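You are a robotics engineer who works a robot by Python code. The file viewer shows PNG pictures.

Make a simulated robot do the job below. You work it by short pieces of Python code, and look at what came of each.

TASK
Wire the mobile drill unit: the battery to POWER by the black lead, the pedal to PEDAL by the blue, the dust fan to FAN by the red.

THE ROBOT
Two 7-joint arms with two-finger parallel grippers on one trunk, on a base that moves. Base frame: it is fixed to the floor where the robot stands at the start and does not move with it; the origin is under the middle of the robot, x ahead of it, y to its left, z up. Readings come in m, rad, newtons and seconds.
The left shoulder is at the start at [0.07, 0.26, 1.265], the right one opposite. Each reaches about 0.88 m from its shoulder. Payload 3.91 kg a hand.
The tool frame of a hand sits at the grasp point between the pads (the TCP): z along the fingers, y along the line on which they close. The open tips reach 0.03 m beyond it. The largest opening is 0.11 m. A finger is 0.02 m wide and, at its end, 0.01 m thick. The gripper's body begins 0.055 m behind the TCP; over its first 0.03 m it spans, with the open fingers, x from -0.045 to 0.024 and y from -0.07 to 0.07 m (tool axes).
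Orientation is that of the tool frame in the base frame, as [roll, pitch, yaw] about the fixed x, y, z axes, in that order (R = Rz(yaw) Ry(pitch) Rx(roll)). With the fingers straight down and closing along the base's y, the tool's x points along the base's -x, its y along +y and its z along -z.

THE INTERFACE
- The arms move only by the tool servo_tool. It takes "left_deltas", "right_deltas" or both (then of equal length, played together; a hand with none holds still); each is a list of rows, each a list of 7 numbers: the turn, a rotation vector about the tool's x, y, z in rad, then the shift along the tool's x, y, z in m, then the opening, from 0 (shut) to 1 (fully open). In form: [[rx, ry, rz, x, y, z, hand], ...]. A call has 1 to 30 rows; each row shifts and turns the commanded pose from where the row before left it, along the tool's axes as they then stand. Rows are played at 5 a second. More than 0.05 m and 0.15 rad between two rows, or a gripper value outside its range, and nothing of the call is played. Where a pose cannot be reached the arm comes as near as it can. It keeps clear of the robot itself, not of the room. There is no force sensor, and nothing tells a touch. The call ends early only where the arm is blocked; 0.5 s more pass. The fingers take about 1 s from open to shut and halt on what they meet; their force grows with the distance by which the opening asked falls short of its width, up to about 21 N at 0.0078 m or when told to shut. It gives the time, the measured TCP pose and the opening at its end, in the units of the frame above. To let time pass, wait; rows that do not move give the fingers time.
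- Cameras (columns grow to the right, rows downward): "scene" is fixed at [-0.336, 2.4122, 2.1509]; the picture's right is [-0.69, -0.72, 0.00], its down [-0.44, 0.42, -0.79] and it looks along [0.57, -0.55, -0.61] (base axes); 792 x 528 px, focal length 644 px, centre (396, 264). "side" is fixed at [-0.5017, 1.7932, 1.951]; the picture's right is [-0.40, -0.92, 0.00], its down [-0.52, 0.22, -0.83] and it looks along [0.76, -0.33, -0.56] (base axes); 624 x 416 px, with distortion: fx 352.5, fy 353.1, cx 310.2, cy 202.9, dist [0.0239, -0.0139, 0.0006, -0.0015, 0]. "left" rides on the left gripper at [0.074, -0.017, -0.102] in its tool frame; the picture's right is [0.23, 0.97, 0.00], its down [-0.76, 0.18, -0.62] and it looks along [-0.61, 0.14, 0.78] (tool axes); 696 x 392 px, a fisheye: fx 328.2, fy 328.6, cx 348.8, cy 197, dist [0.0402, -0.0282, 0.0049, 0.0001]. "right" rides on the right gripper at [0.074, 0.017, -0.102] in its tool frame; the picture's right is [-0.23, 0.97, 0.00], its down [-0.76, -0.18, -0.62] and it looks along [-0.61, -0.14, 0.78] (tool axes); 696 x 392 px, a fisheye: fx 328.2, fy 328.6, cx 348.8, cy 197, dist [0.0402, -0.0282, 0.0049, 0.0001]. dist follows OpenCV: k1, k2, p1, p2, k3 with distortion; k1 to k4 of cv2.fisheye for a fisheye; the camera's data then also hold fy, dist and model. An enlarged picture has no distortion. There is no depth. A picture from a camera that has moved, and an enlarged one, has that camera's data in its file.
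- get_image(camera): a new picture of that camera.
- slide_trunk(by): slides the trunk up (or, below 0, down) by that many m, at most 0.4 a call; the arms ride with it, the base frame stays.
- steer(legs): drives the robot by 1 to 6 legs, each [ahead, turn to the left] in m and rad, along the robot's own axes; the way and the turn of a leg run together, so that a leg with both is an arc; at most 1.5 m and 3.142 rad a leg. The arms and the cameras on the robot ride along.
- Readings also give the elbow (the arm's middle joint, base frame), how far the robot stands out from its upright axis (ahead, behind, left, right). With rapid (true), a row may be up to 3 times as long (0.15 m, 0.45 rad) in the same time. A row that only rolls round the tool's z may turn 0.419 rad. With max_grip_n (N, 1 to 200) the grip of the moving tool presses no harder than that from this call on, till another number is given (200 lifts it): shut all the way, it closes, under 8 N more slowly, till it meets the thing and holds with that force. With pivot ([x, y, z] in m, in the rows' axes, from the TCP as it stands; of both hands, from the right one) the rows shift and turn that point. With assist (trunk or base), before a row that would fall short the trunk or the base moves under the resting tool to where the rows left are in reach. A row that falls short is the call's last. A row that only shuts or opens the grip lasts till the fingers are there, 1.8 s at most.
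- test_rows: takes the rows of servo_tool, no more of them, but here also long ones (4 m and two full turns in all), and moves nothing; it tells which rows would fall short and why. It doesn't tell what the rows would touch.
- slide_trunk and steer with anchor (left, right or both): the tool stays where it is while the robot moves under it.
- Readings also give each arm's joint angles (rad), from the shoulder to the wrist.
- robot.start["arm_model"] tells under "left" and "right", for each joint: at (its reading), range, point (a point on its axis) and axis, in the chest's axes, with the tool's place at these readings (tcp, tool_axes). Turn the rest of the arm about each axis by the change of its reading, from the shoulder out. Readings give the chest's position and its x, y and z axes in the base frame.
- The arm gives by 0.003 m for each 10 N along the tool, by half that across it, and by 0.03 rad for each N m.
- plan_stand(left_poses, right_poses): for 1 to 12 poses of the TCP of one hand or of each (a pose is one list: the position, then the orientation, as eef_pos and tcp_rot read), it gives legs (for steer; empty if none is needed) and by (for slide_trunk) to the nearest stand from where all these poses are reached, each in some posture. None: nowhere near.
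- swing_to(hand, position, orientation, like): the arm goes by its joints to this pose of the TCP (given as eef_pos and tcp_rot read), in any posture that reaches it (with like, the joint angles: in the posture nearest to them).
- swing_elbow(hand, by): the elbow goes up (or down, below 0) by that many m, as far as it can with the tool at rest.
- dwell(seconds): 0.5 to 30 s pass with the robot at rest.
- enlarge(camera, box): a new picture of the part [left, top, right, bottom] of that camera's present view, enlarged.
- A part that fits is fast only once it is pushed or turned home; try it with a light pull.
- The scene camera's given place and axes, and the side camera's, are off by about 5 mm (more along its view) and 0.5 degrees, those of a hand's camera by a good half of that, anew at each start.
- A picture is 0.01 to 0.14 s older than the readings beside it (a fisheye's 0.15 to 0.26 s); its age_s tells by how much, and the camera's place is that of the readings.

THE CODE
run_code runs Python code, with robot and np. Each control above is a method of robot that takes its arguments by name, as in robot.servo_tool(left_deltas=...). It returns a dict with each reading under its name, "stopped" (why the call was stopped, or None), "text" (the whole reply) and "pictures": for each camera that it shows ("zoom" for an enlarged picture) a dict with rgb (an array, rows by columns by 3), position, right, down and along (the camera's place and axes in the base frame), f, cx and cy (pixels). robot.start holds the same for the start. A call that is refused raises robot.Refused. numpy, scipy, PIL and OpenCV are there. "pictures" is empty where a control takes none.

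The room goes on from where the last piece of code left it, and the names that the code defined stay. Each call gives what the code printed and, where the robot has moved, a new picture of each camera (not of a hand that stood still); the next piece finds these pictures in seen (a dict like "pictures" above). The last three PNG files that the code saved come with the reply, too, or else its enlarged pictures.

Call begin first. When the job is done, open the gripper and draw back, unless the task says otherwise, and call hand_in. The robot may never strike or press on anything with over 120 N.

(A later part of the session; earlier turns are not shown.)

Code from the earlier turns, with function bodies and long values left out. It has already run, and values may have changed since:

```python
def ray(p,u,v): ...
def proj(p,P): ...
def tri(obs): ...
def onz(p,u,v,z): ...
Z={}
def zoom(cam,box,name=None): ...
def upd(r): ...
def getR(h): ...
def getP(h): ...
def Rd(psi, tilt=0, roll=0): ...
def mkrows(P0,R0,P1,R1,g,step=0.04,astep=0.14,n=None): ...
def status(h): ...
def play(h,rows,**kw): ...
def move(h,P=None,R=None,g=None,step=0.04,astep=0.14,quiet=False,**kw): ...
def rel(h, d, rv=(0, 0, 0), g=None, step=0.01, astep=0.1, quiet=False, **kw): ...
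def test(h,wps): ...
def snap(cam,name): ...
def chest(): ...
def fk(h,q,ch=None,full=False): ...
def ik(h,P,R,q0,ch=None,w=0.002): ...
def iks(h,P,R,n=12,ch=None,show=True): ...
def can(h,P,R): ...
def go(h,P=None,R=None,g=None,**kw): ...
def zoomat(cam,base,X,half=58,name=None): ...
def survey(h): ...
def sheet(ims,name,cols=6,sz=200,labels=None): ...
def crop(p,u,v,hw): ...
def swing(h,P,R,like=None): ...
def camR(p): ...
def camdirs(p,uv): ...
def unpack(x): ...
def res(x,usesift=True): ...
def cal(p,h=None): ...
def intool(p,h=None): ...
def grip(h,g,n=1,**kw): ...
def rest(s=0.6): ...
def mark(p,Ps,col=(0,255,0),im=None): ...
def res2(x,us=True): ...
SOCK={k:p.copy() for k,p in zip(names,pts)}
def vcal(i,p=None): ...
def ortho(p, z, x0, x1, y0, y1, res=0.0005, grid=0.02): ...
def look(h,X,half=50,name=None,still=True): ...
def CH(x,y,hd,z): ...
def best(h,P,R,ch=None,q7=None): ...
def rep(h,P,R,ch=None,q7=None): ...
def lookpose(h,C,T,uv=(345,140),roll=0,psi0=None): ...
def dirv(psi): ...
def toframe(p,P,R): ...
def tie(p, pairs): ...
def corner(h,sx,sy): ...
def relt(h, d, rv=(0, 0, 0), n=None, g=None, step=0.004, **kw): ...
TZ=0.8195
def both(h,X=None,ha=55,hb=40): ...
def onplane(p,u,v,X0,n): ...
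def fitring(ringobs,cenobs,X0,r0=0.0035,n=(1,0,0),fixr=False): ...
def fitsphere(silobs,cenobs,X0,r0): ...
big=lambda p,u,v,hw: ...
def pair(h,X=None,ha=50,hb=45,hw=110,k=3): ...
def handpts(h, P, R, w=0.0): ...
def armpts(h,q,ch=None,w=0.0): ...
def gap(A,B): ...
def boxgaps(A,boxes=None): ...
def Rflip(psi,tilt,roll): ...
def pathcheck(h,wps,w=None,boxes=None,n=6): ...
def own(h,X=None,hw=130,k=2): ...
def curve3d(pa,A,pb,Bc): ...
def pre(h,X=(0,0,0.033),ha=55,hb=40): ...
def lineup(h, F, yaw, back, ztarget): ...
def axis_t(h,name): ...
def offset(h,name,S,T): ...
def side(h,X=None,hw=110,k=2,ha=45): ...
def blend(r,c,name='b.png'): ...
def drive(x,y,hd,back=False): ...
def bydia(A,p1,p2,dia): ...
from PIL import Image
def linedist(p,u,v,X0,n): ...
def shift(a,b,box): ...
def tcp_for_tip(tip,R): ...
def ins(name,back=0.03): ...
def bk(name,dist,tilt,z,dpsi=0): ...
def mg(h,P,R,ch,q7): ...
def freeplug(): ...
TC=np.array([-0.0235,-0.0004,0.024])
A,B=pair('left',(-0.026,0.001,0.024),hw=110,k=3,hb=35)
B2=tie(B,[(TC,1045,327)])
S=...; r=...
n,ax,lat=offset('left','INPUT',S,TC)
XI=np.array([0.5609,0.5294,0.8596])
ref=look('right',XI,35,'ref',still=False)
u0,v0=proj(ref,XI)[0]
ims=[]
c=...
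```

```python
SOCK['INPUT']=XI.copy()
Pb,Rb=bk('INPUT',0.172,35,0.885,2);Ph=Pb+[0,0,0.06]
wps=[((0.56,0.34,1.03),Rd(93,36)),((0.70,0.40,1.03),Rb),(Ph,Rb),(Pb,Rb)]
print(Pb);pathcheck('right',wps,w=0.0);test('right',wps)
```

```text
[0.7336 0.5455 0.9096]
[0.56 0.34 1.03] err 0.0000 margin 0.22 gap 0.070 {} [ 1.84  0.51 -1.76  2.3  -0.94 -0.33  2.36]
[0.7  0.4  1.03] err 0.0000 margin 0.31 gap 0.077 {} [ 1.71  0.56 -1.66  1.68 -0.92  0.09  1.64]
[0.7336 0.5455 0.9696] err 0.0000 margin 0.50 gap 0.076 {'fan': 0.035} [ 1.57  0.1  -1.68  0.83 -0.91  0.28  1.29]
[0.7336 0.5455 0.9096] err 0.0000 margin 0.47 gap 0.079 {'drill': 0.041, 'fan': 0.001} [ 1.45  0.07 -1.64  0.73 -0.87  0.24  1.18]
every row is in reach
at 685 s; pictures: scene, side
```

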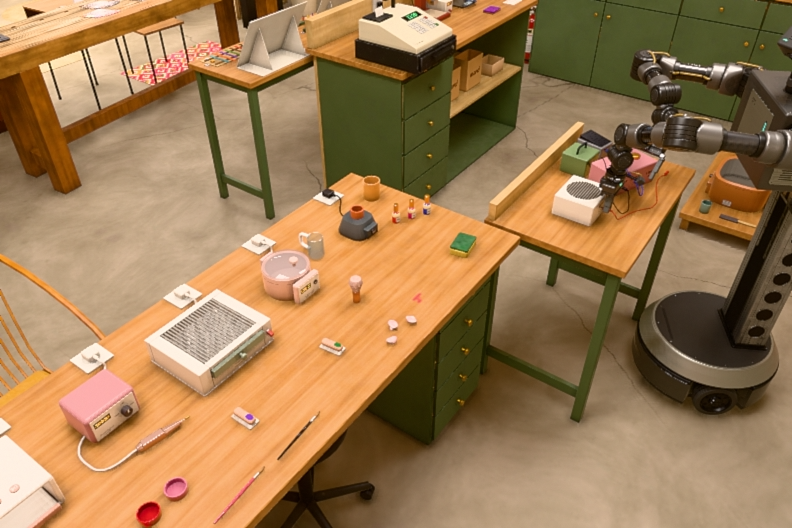

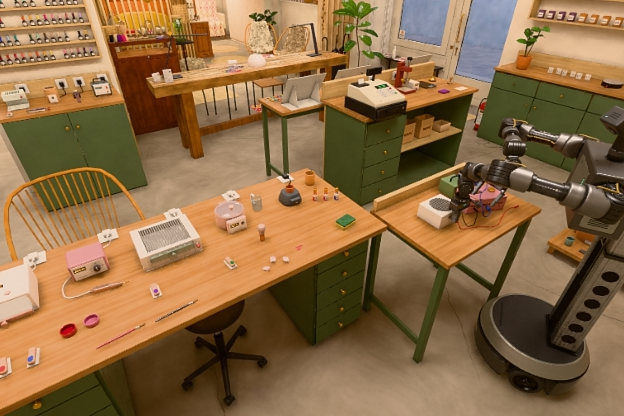

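```python
go('right',*wps[0],g=0,step=0.015)
go('right',*wps[1],step=0.02)
go('right',*wps[2],step=0.02)
rest(0.5);c=look('right',(0.712,0.545,0.89),100,'pb',still=False);status('left')
Image.fromarray(c['rgb']).save('s.png')
```

```text
right P [0.5596 0.3389 1.0285] psi 92.9 z [-0.0287  0.5868 -0.8092] grip 0.0 q [1.719, 0.525, -1.578, 2.302, -1.108, -0.325, 2.368] elb [0.7435, 0.0313, 1.2583]
right P [0.6994 0.4013 1.0311] psi 102.9 z [-0.131   0.5585 -0.8191] grip 0.0 q [1.642, 0.564, -1.569, 1.667, -0.991, 0.059, 1.597] elb [0.7495, 0.0178, 1.2419]
right P [0.7339 0.5443 0.9687] psi 102.9 z [-0.129   0.559  -0.8191] grip 0.0 q [1.56, 0.106, -1.691, 0.836, -0.887, 0.276, 1.297] elb [0.6796, 0.1734, 1.2102]
left P [0.5405 0.5241 0.8838] psi 11.1 z [-0.0005  0.0025 -1.    ] grip 0.0103 q [1.726, 0.093, -2.145, 1.431, -1.038, 0.223, 2.44] elb [0.339, 0.5919, 1.2602]
at 691 s; pictures: scene, right, side, s.png
```

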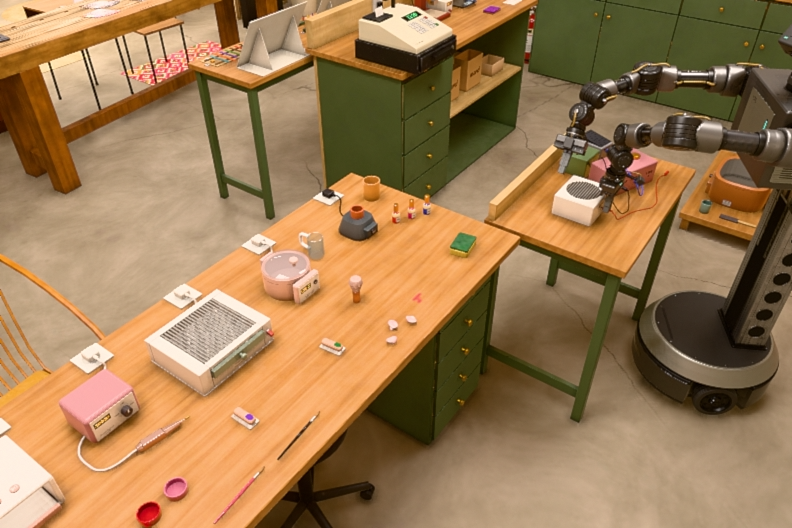

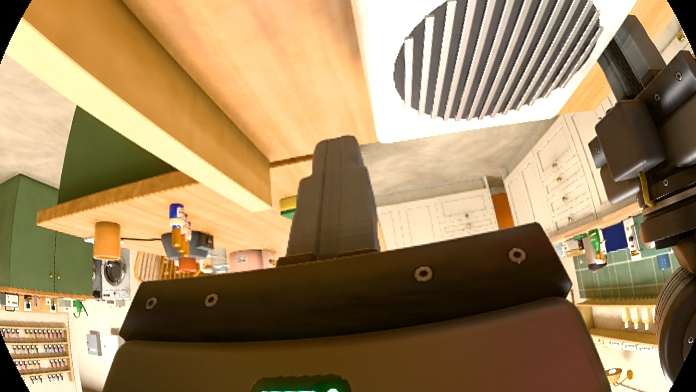

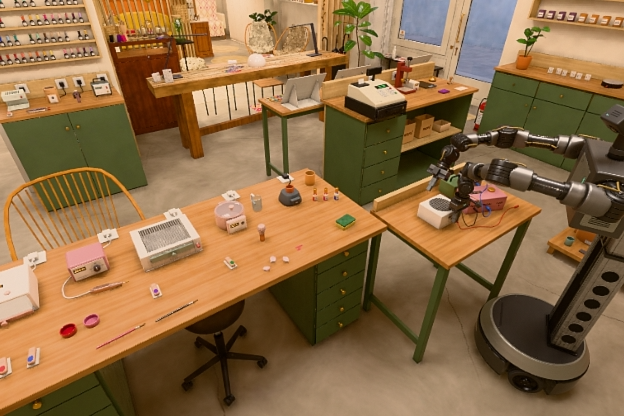

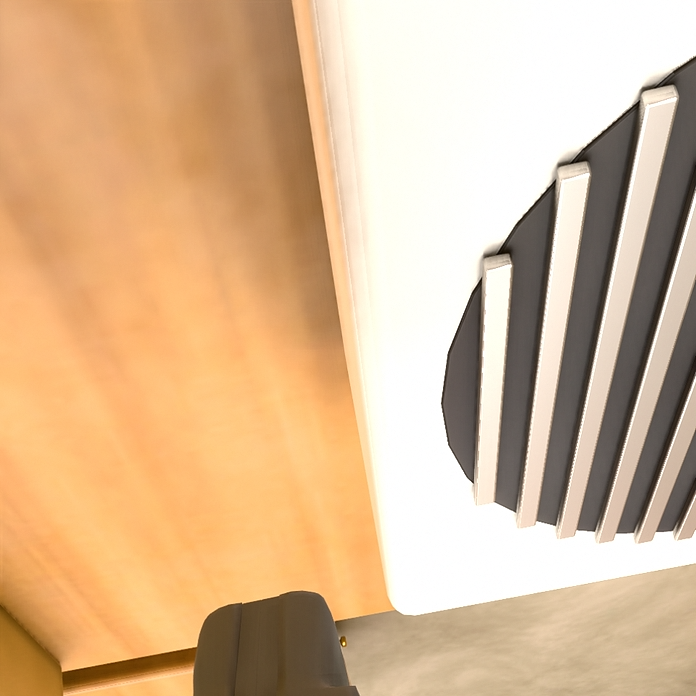

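```python
c=Z['pb'];f_=dirv(11)
e0=onz(c,314,0,0.904);e1=onz(c,389,600,0.904);print(e0,e1,(e0-XI)@f_,(e1-XI)@f_)
db=((e0-XI)@f_+(e1-XI)@f_)/2
Pb,Rb=bk('INPUT',db+0.021,35,0.889,2)
go('right',Pb,Rb,step=0.008)
rel('right',-f_*0.007,step=0.003)
rest(0.5);c=look('right',getP('right')+getR('right')@[0,0.01,0.02],55,'pb',still=False);status('left')
o=own('left',(-0.018,0,0.024),hw=116,k=3)
Image.fromarray(np.hstack([c['rgb'],o])).save('s.png')
```

```text
[0.7214 0.4922 0.904 ] [0.6951 0.6328 0.904 ] 0.15041860874655832 0.15141411387454345
right P [0.7337 0.5461 0.9132] psi 103.1 z [-0.1297  0.5588 -0.8191] grip 0.0 q [1.47, 0.075, -1.714, 0.756, -0.82, 0.271, 1.239] elb [0.668, 0.1815, 1.1742]
right P [0.7266 0.5459 0.9141] psi 103.0 z [-0.1274  0.5594 -0.8191] grip 0.0 q [1.466, 0.091, -1.698, 0.805, -0.822, 0.237, 1.255] elb [0.6708, 0.1777, 1.1713]
left P [0.5406 0.5241 0.8838] psi 11.1 z [-0.0005  0.0025 -1.    ] grip 0.0103 q [1.726, 0.093, -2.145, 1.431, -1.038, 0.223, 2.44] elb [0.339, 0.5919, 1.2602]
at 695 s; pictures: scene, right, side, s.png
```

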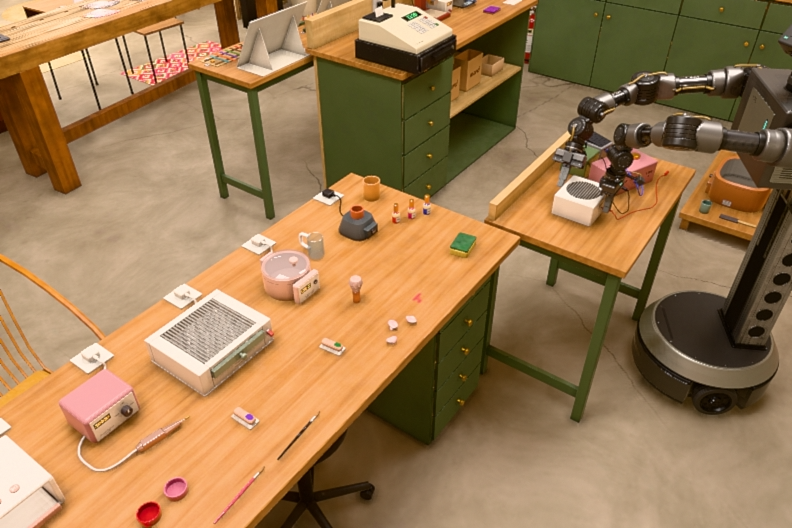

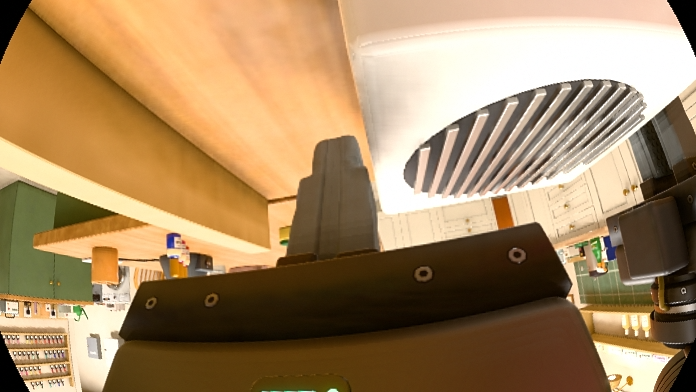

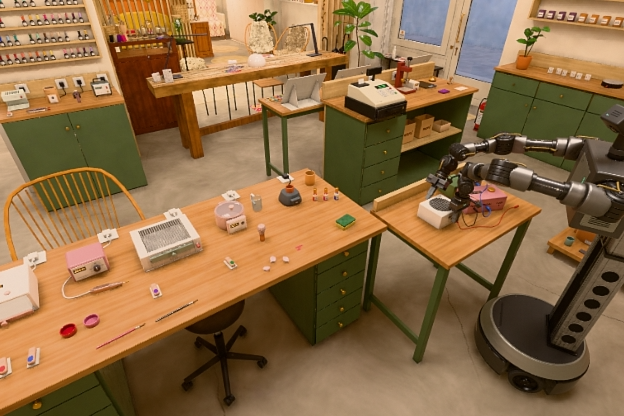

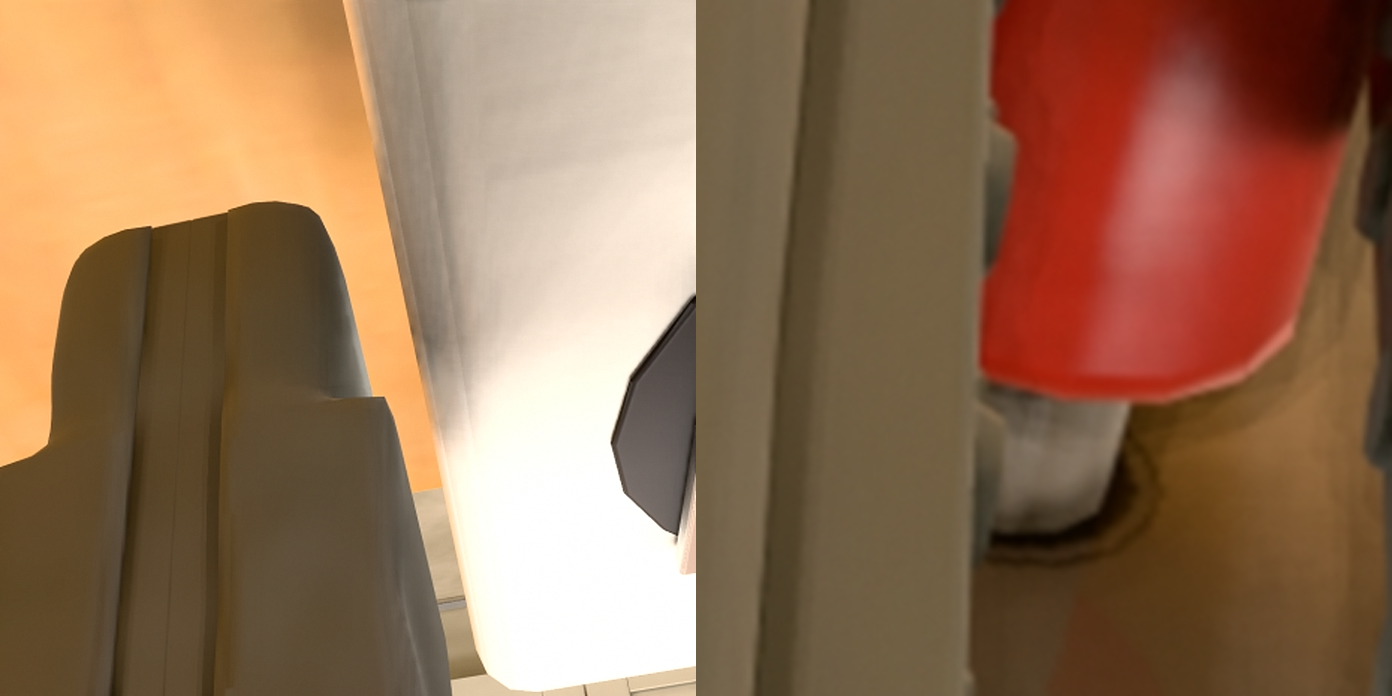

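```python
rel('right',-f_*0.0043,step=0.002)
n=axis_t('left','INPUT');ims=[];P0=getP('left');tot=0;X_=(-0.018,0,0.024)
for d in [0.003,0.003,0.003,0.002]:
    relt('left',n*d,n=3);tot+=d
    ims.append(own('left',X_,hw=110,k=2));print('cmd %.1f moved %.1f'%(tot*1000,(getP('left')-P0)@f_*1000),getP('right'))
Image.fromarray(np.hstack(ims)).save('s.png')
```

```text
right P [0.7226 0.5439 0.9142] psi 103.1 z [-0.1286  0.5591 -0.8191] grip 0.0 q [1.464, 0.103, -1.689, 0.84, -0.826, 0.215, 1.267] elb [0.6777, 0.1748, 1.1727]
left P [0.5416 0.527  0.8852] psi 11.1 z [-0.0034  0.002  -1.    ] grip 0.0103 q [1.724, 0.086, -2.145, 1.415, -1.04, 0.232, 2.431] elb [0.3415, 0.5892, 1.2588]
cmd 3.0 moved 1.5 [0.7243 0.5436 0.9158]
left P [0.5442 0.5259 0.8855] psi 11.1 z [-0.0054  0.0016 -1.    ] grip 0.0103 q [1.724, 0.08, -2.147, 1.405, -1.042, 0.239, 2.426] elb [0.3392, 0.5899, 1.2572]
cmd 6.0 moved 4.1 [0.7249 0.5436 0.915 ]
left P [0.5471 0.5255 0.8855] psi 11.3 z [-0.0066  0.0024 -1.    ] grip 0.0103 q [1.723, 0.073, -2.149, 1.388, -1.045, 0.25, 2.419] elb [0.345, 0.5885, 1.2578]
cmd 9.0 moved 6.6 [0.7269 0.544  0.9153]
left P [0.549  0.5273 0.8847] psi 11.3 z [-0.0056  0.0025 -1.    ] grip 0.0103 q [1.721, 0.07, -2.149, 1.375, -1.044, 0.253, 2.412] elb [0.346, 0.583, 1.255]
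cmd 11.0 moved 9.0 [0.7271 0.544  0.9153]
at 701 s; pictures: scene, left, side, s.png
```

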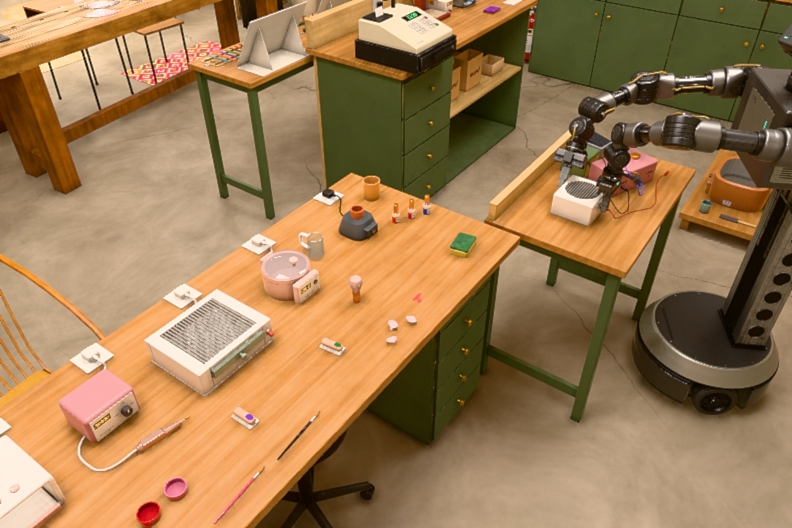

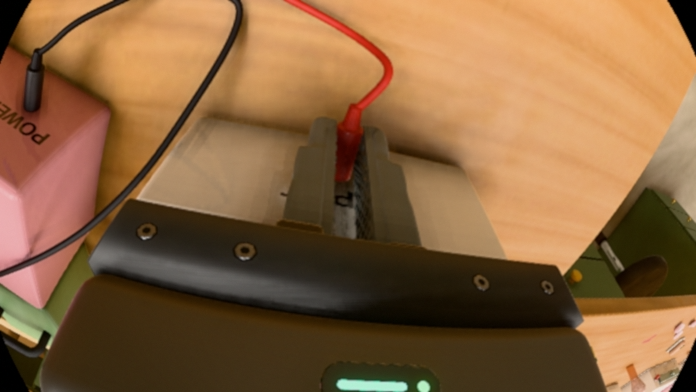

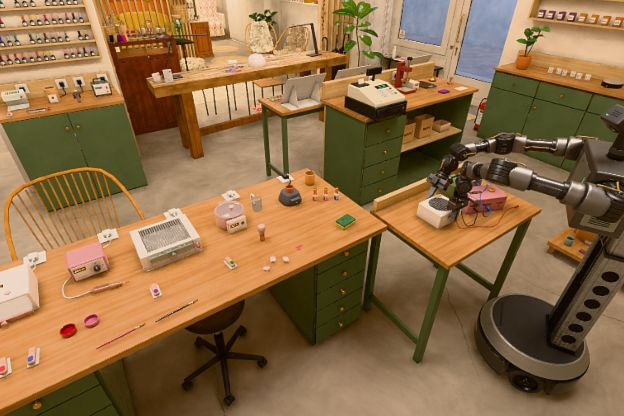

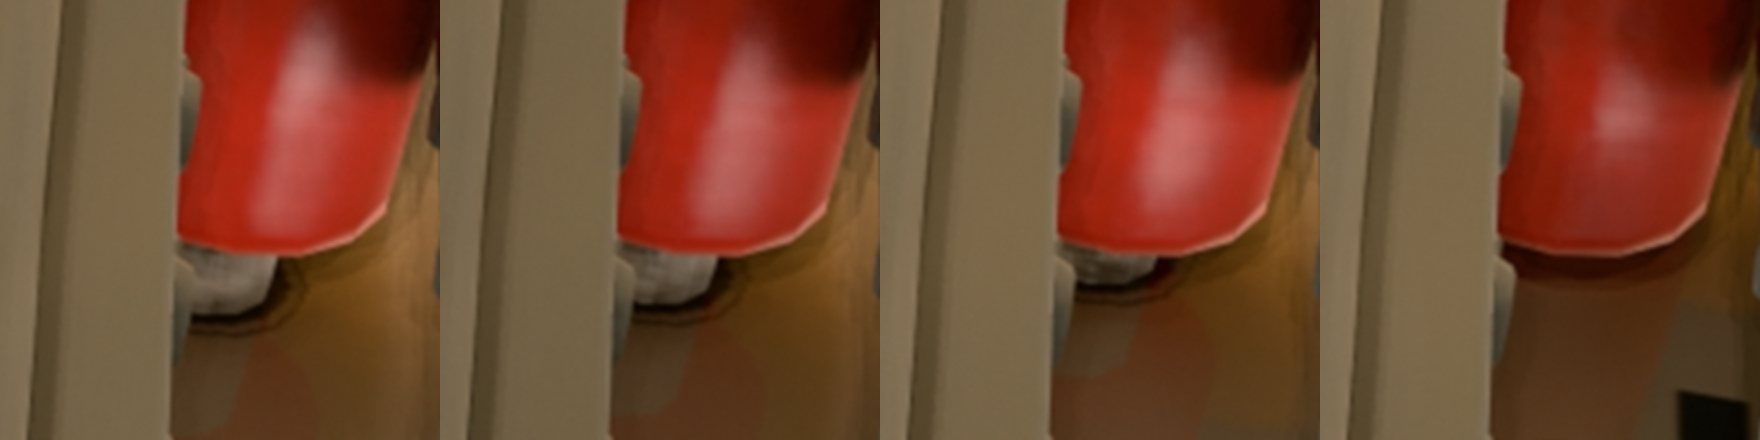

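```python
ims=[];pv=[0,0,0.024]
for d in [0.002,0.002]:
    relt('left',n*d,n=2);tot+=d
    ims.append(own('left',X_,hw=110,k=2));print('cmd %.1f moved %.1f'%(tot*1000,(getP('left')-P0)@f_*1000),getP('right'))
relt('left',(0,0,0),(0.04,0,0),n=2,pivot=pv);relt('left',(0,0,0),(-0.08,0,0),n=3,pivot=pv);relt('left',(0,0,0),(0.04,0,0),n=2,pivot=pv)
ims.append(own('left',X_,hw=110,k=2));print(getP('right'))
Image.fromarray(np.hstack(ims)).save('s.png')
```

```text
left P [0.5511 0.5283 0.8844] psi 11.1 z [-0.0087  0.003  -1.    ] grip 0.0103 q [1.719, 0.065, -2.15, 1.365, -1.044, 0.26, 2.407] elb [0.3438, 0.5834, 1.2569]
cmd 13.0 moved 11.1 [0.7271 0.544  0.9153]
left P [0.5507 0.5278 0.8854] psi 11.1 z [-0.0097  0.0028 -0.9999] grip 0.0103 q [1.719, 0.061, -2.15, 1.358, -1.047, 0.264, 2.403] elb [0.3453, 0.5815, 1.2573]
cmd 15.0 moved 10.6 [0.7262 0.5439 0.9158]
left P [0.5507 0.5287 0.8842] psi 11.0 z [-0.0041 -0.031  -0.9995] grip 0.0103 q [1.712, 0.079, -2.142, 1.351, -1.033, 0.281, 2.384] elb [0.3417, 0.5857, 1.2539]
left P [0.5522 0.5262 0.8844] psi 11.2 z [-0.0165  0.0371 -0.9992] grip 0.0103 q [1.721, 0.04, -2.155, 1.356, -1.068, 0.244, 2.416] elb [0.3499, 0.5753, 1.2575]
left P [0.5524 0.5273 0.8851] psi 11.0 z [-0.013   0.0042 -0.9999] grip 0.0103 q [1.716, 0.058, -2.147, 1.347, -1.056, 0.265, 2.395] elb [0.3456, 0.5807, 1.2544]
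[0.7256 0.5436 0.9144]
at 706 s; pictures: scene, left, side, s.png
```

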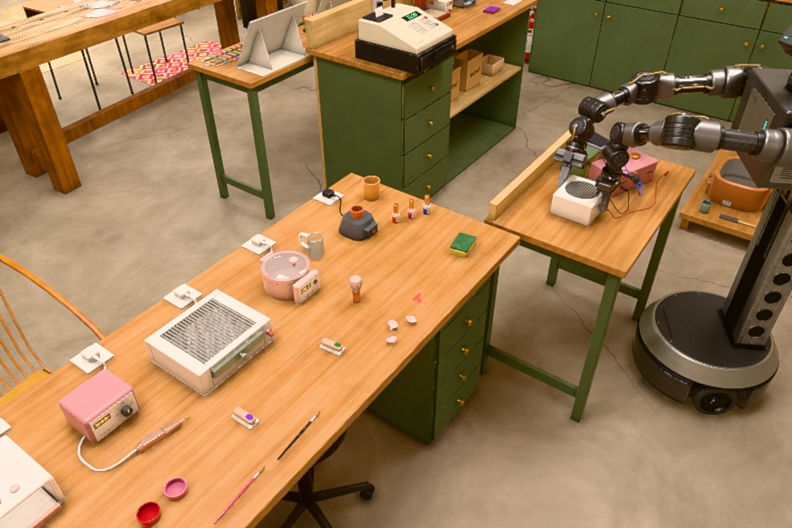

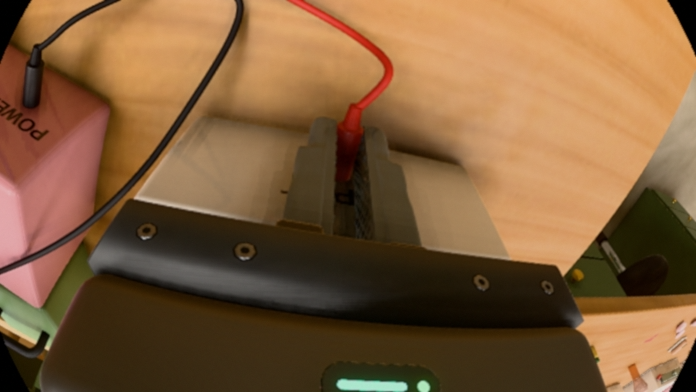

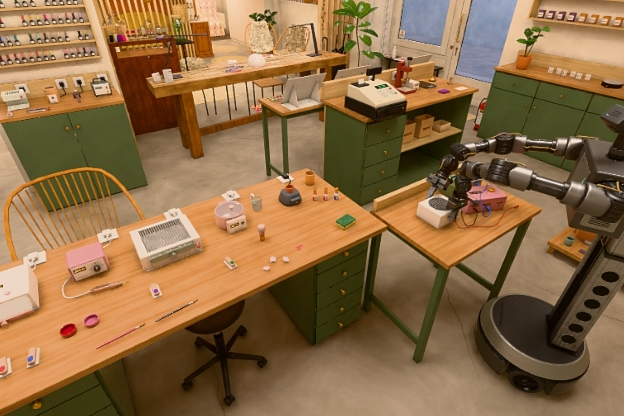

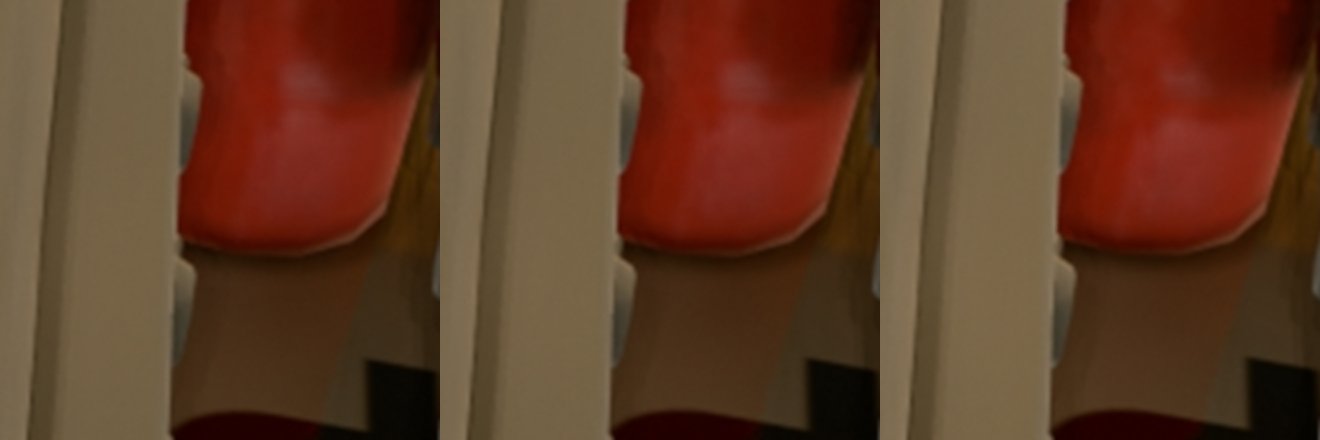

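```python
ims=[]
relt('left',-n*0.0065,n=3);ims.append(own('left',X_,hw=110,k=2));print(getP('right'))
relt('left',-n*0.0025,n=3);ims.append(own('left',X_,hw=110,k=2));print(getP('right'))
relt('left',n*0.0085,n=4);ims.append(own('left',X_,hw=110,k=2))
relt('left',-n*0.0055,n=3)
grip('left',0.22,4);ims.append(own('left',X_,hw=110,k=2))
rel('right',f_*0.007,step=0.003)
rel('right',(0,-0.01,0.07),step=0.012)
rel('left',-f_*0.003+[0,0,0.04],step=0.008)
rel('left',-f_*0.02+[0,0,0.08],step=0.015)
Image.fromarray(np.hstack(ims)).save('s.png')
P,R,a_=lookpose('right',(0.60,0.27,1.03),(0.56,0.53,0.865));print(P,a_)
pathcheck('right',[((0.70,0.42,1.03),Rb),(P,R)],w=0.11)
```

```text
left P [0.55   0.5262 0.8847] psi 11.0 z [ 0.0011  0.0049 -1.    ] grip 0.0103 q [1.716, 0.075, -2.136, 1.382, -1.049, 0.239, 2.409] elb [0.3416, 0.5855, 1.2544]
[0.7249 0.5428 0.9142]
left P [0.5489 0.5266 0.8849] psi 11.0 z [ 0.0031  0.0053 -1.    ] grip 0.0103 q [1.717, 0.08, -2.135, 1.391, -1.049, 0.232, 2.412] elb [0.3416, 0.5862, 1.2548]
[0.7252 0.5442 0.9128]
left P [0.5512 0.5281 0.8856] psi 11.0 z [-0.0134  0.0011 -0.9999] grip 0.0104 q [1.712, 0.063, -2.14, 1.351, -1.059, 0.262, 2.391] elb [0.3432, 0.5841, 1.2521]
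left P [0.5516 0.5271 0.8849] psi 11.0 z [-0.0003  0.0067 -1.    ] grip 0.0104 q [1.714, 0.073, -2.135, 1.377, -1.056, 0.239, 2.405] elb [0.3445, 0.5849, 1.2555]
right P [0.7309 0.5439 0.9141] psi 103.0 z [-0.1282  0.5583 -0.8196] grip 0.0 q [1.468, 0.087, -1.7, 0.789, -0.824, 0.246, 1.246] elb [0.6749, 0.1743, 1.1733]
right P [0.729  0.5352 0.9824] psi 102.9 z [-0.1252  0.559  -0.8196] grip 0.0 q [1.567, 0.154, -1.625, 0.932, -0.935, 0.215, 1.311] elb [0.6905, 0.159, 1.2145]
left P [0.5476 0.5256 0.925 ] psi 11.1 z [ 0.0017  0.007  -1.    ] grip 0.0243 q [1.782, 0.098, -2.089, 1.429, -1.108, 0.272, 2.423] elb [0.3361, 0.5918, 1.2803]
left P [0.5282 0.5233 1.0046] psi 11.0 z [ 0.0017  0.007  -1.    ] grip 0.0243 q [1.92, 0.162, -1.995, 1.56, -1.213, 0.344, 2.466] elb [0.3099, 0.5973, 1.3345]
[0.5862 0.394  0.9771] [106.5365  29.6467]
[0.7  0.42 1.03] err 0.0000 margin 0.55 gap 0.065 {} [ 1.69  0.51 -1.66  1.62 -0.92  0.09  1.62]
[0.5862 0.394  0.9771] err 0.0000 margin 0.52 gap 0.060 {'drill': 0.048} [ 1.65  0.43 -1.72  1.93 -0.94 -0.13  1.86]
at 719 s; pictures: scene, right, left, side, s.png
```

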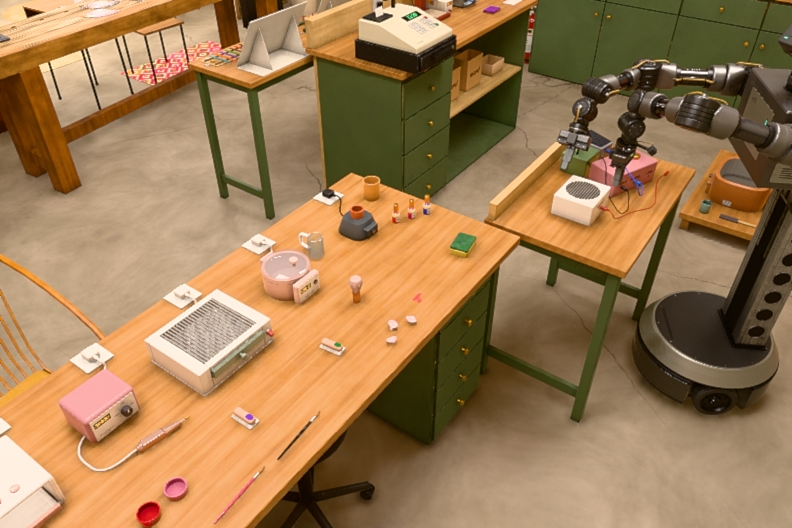

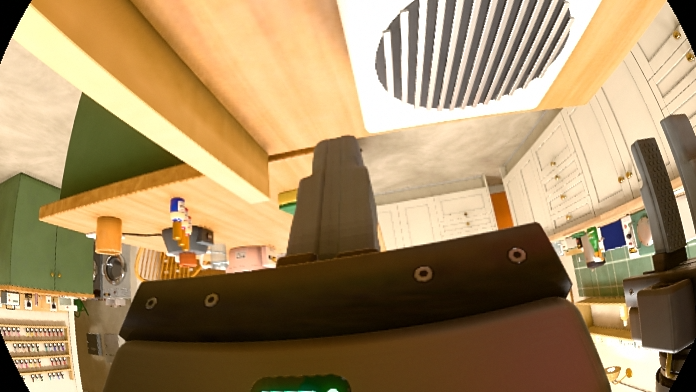

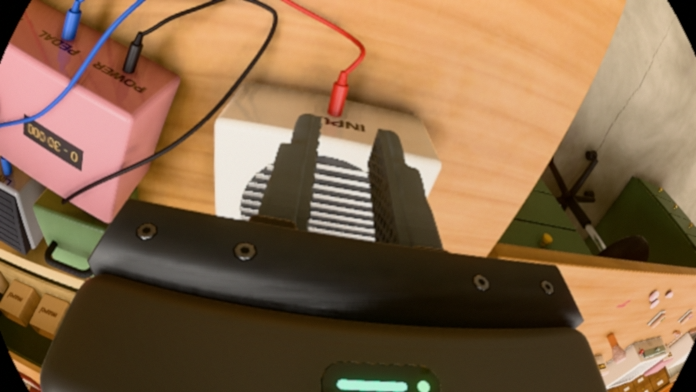

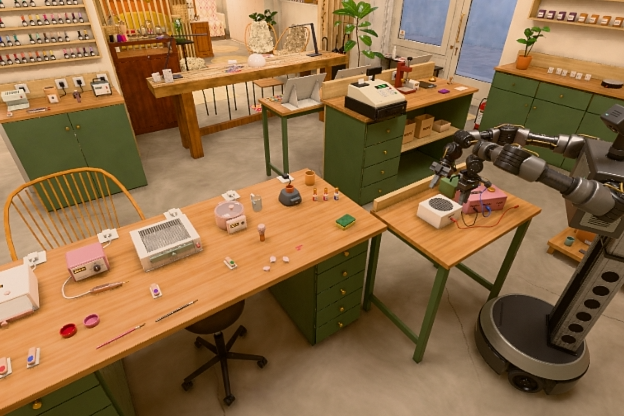

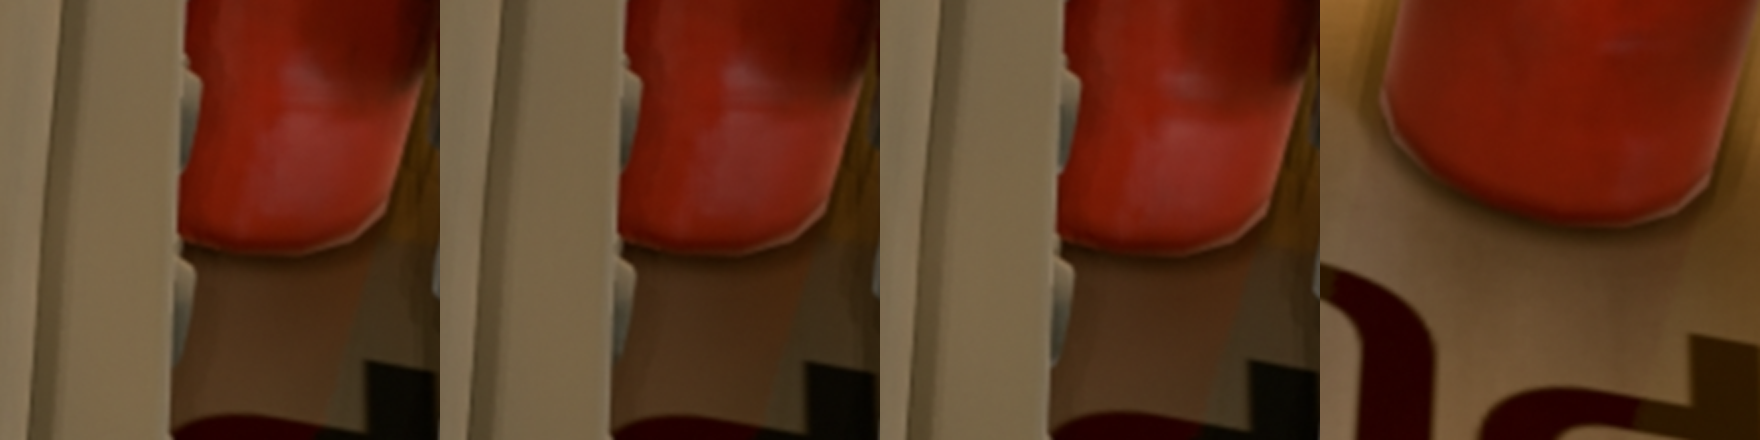

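```python
go('left',(0.48,0.56,1.08),Rd(0),step=0.02)
go('right',(0.70,0.42,1.03),Rb,step=0.02)
go('right',P,R,g=1.0,step=0.02)
a=look('right',(0.556,0.529,0.860),25)
z=zoom('scene',[590,140,700,235])
Image.fromarray(a['rgb']).save('s.png');Image.fromarray(z['rgb']).save('ov.png')
```

```text
left P [0.4791 0.56   1.079 ] psi -0.1 z [ 0.005  -0.0006 -1.    ] grip 0.0243 q [2.133, 0.305, -2.04, 1.696, -1.216, 0.494, 2.243] elb [0.2413, 0.6189, 1.392]
right P [0.7021 0.421  1.0315] psi 102.9 z [-0.1269  0.5595 -0.8191] grip 0.0 q [1.602, 0.508, -1.468, 1.588, -1.075, 0.042, 1.56] elb [0.7448, 0.0365, 1.2202]
right P [0.5855 0.3918 0.9775] psi 106.4 z [-0.1425  0.4706 -0.8708] grip 0.1096 q [1.557, 0.435, -1.52, 1.927, -1.124, -0.145, 1.848] elb [0.7398, 0.0628, 1.2005]
at 725 s; pictures: scene, right, left, side, s.png, ov.png
```

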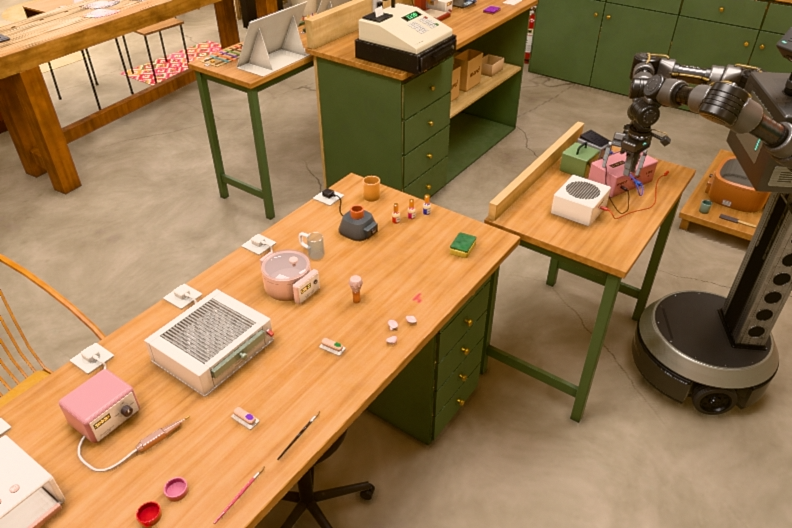

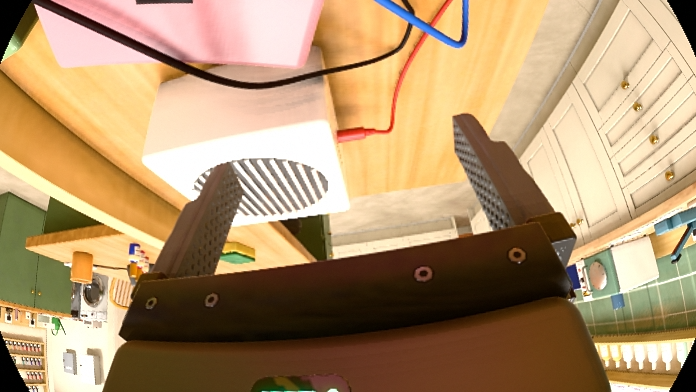

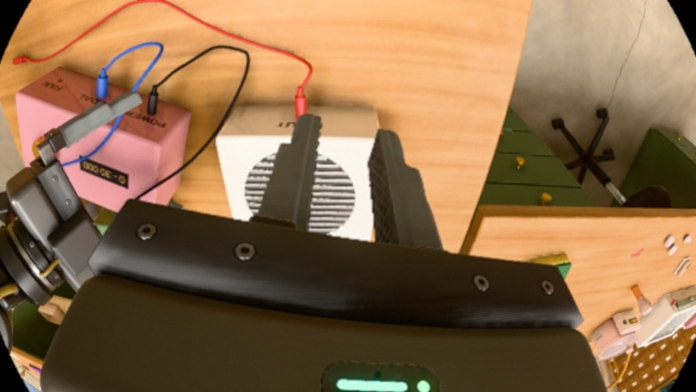

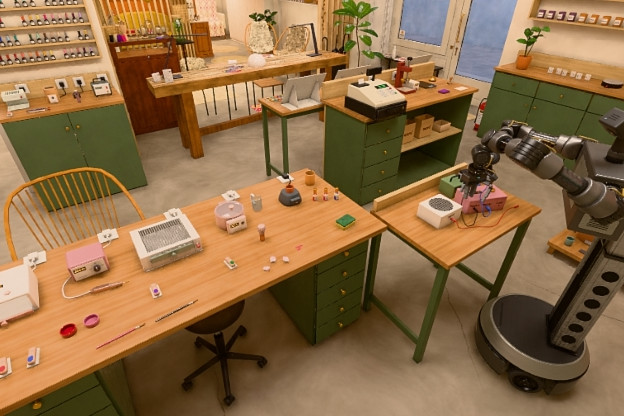

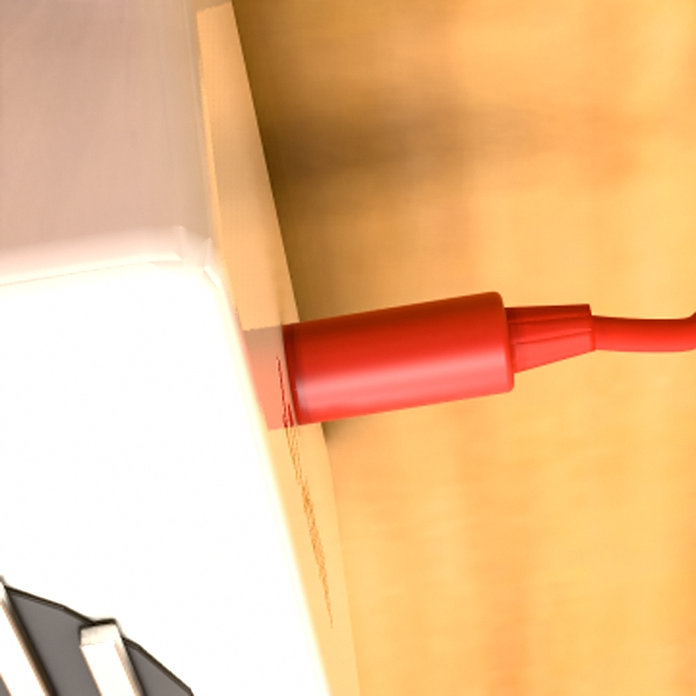

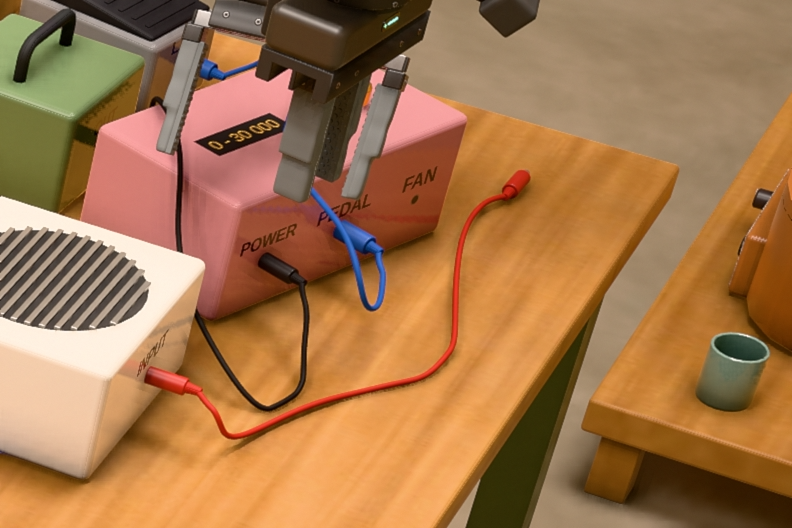

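```python
Po,Ro,a_=lookpose('right',(0.42,-0.03,1.0),(0.545,0.205,0.87));print(Po,a_)
Pg2,Rg2,a2=lookpose('right',(0.66,-0.15,0.99),(0.55,0.08,0.835));print(Pg2,a2)
for x,y,hd in [(0.04,0.02,10),(0.03,0.04,8),(0.02,0.03,8),(0.05,0.0,10)]:
    ch=CH(x,y,hd,1.2)
    print(x,y,hd,[round(mg(*t)[0],2) for t in [('left',ins('FAN',0.03),Rd(-11.45),ch,2.6),('left',(0.55,0.085,0.851),Rd(-88),ch,1.8),('right',*bk('FAN',0.145,28,0.895),ch,1.5),('right',Po,Ro,ch,2.0),('right',Pg2,Rg2,ch,0.5)]])
go('right',(0.62,0.30,1.08),Rd(115,30),step=0.02)
drive(0.035,0.025,9,back=True)
status('left');status('right')
```

```text
[0.4857 0.0818 0.9605] [69.3329 35.7665]
[ 0.6106 -0.0346  0.9388] [123.283   30.4536]
0.04 0.02 10 [np.float64(0.32), np.float64(0.26), np.float64(0.45), np.float64(0.3), np.float64(0.48)]
0.03 0.04 8 [np.float64(0.3), np.float64(0.25), np.float64(0.42), np.float64(0.32), np.float64(0.47)]
0.02 0.03 8 [np.float64(0.32), np.float64(0.26), np.float64(0.36), np.float64(0.38), np.float64(0.47)]
0.05 0.0 10 [np.float64(0.33), np.float64(0.32), np.float64(0.41), np.float64(0.31), np.float64(0.49)]
right P [0.619 0.3   1.079] psi 115.0 z [-0.2025  0.4576 -0.8658] grip 0.1096 q [1.731, 0.702, -1.386, 2.101, -1.23, 0.178, 1.752] elb [0.7529, -0.0382, 1.2593]
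None [0.0286, 0.0233, 0.162] [0.0329 0.0236 1.2032]
left P [0.537  0.2636 1.0785] psi -29.9 z [-0.0035 -0.0021 -1.    ] grip 0.0243 q [2.142, 0.3, -2.039, 1.686, -1.227, 0.51, 2.236] elb [0.3627, 0.4288, 1.3922]
right P [ 0.5304 -0.0286  1.0791] psi 85.5 z [ 0.0432  0.4994 -0.8653] grip 0.1096 q [1.728, 0.702, -1.384, 2.098, -1.227, 0.182, 1.742] elb [0.4763, -0.3918, 1.2543]
at 730 s; pictures: scene, right, left, side
```

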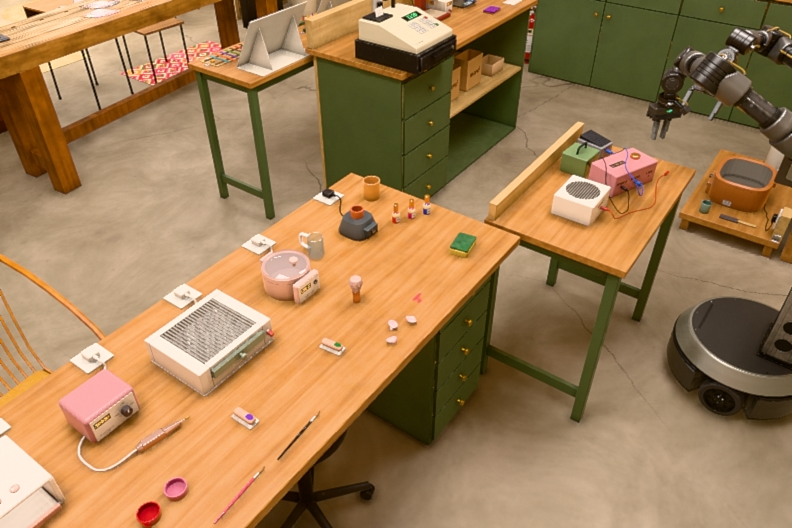

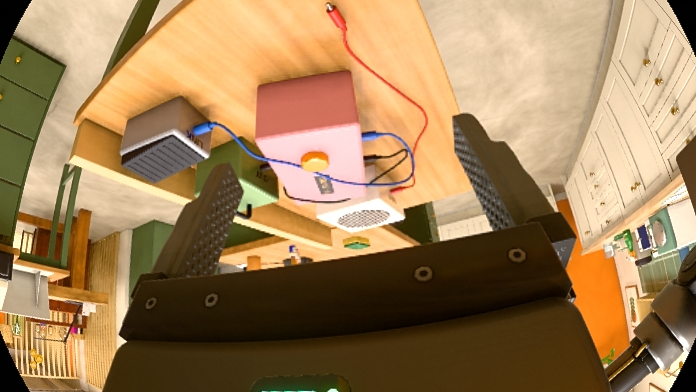

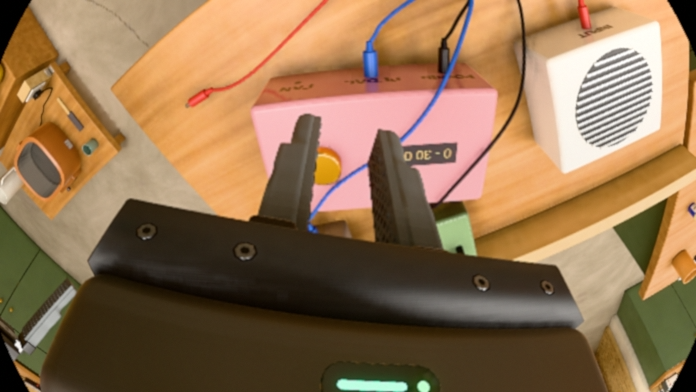

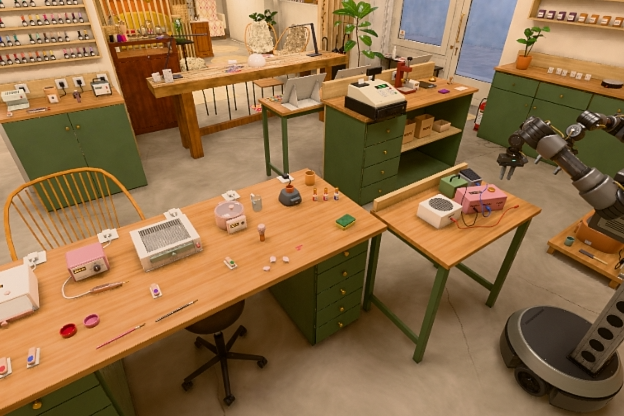

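```python
Pg2,Rg2,a2=lookpose('right',(0.67,-0.15,0.995),(0.55,0.08,0.835))
go('right',Pg2,Rg2,step=0.02)
c=look('right',(0.545,0.09,0.825),60,'red1')
Image.fromarray(np.hstack([c['rgb'],ortho(c,TZ+0.006,0.48,0.6192,0.02,0.1592,res=0.0002)[:696,:696]])).save('s.png')
```

```text
right P [ 0.6147 -0.0381  0.942 ] psi 125.4 z [-0.291   0.4123 -0.8633] grip 0.1096 q [1.588, 0.476, -1.693, 1.342, -1.229, 0.52, 0.476] elb [0.5113, -0.3106, 1.2057]
at 733 s; pictures: scene, right, side, s.png
```

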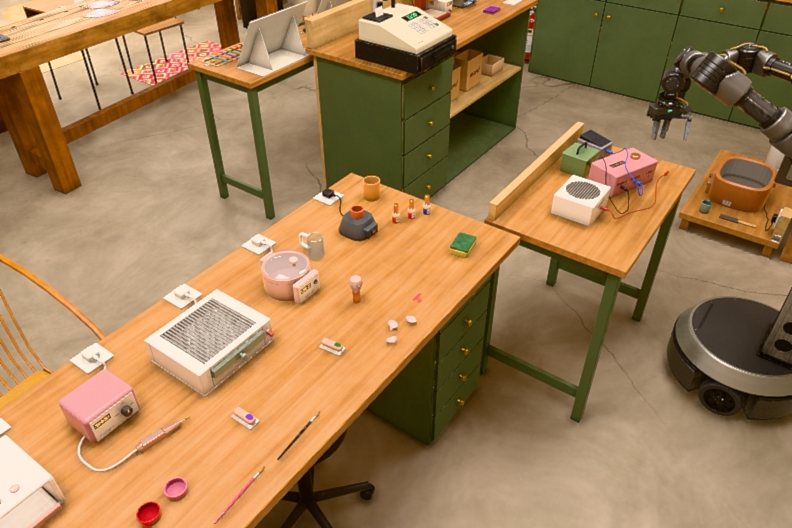

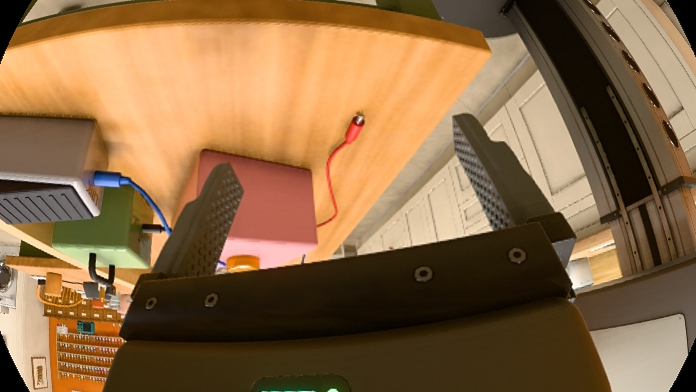

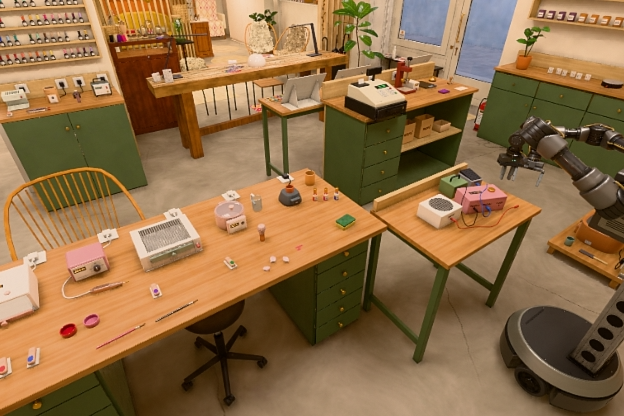

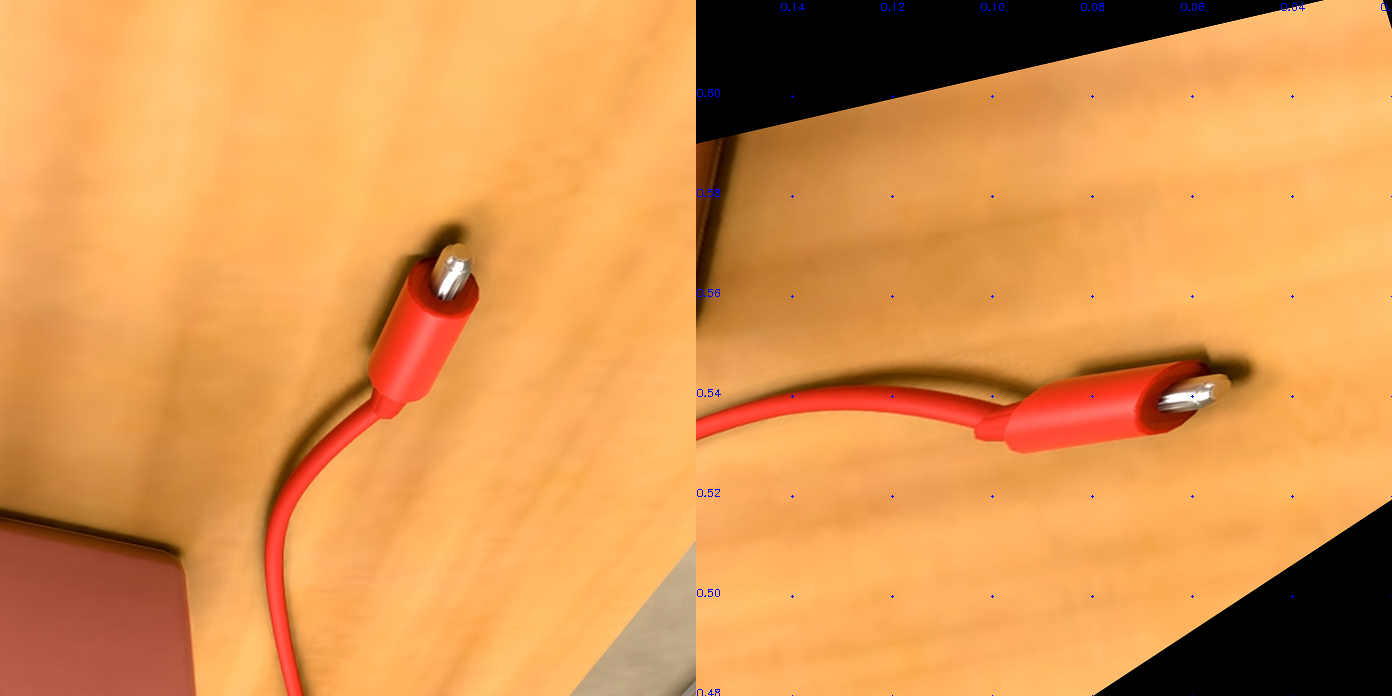

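```python
PG=np.array([0.5368,0.079,0.851])
pathcheck('left',[((0.54,0.10,1.0),Rd(-80)),(PG+[0,0,0.02],Rd(-80)),(PG,Rd(-80))])
go('left',(0.54,0.10,1.0),Rd(-80),g=0.22,step=0.025)
go('left',PG+[0,0,0.02],Rd(-80),step=0.015)
A,B=pre('left',(0,0,0.04),55,35)
```

```text
[0.54 0.1  1.  ] err 0.0000 margin 0.33 gap 0.092 {} [ 2.   -0.07 -2.04  1.54 -1.09  0.44  1.63]
[0.5368 0.079  0.871 ] err 0.0000 margin 0.27 gap 0.055 {'drill': 0.047, 'table': 0.019} [ 1.68 -0.13 -2.03  1.4  -1.12  0.19  1.57]
[0.5368 0.079  0.851 ] err 0.0000 margin 0.26 gap 0.053 {'drill': 0.036, 'table': -0.001} [ 1.63 -0.14 -2.03  1.37 -1.13  0.15  1.54]
left P [0.5398 0.0991 0.9985] psi -79.8 z [-0.0027  0.0005 -1.    ] grip 0.0243 q [2.007, -0.082, -2.065, 1.545, -1.049, 0.45, 1.655] elb [0.4092, 0.2882, 1.3481]
left P [0.5376 0.0789 0.8712] psi -80.2 z [-0.0034 -0.0016 -1.    ] grip 0.0243 q [1.763, -0.169, -2.169, 1.438, -0.963, 0.269, 1.644] elb [0.433, 0.2599, 1.2552]
corners pred {(-1, -1): array([1188.,  391.]), (-1, 1): array([963., 382.]), (1, -1): array([1136.,  479.]), (1, 1): array([923., 473.])}
at 738 s; pictures: scene, left, side, pair.png
```

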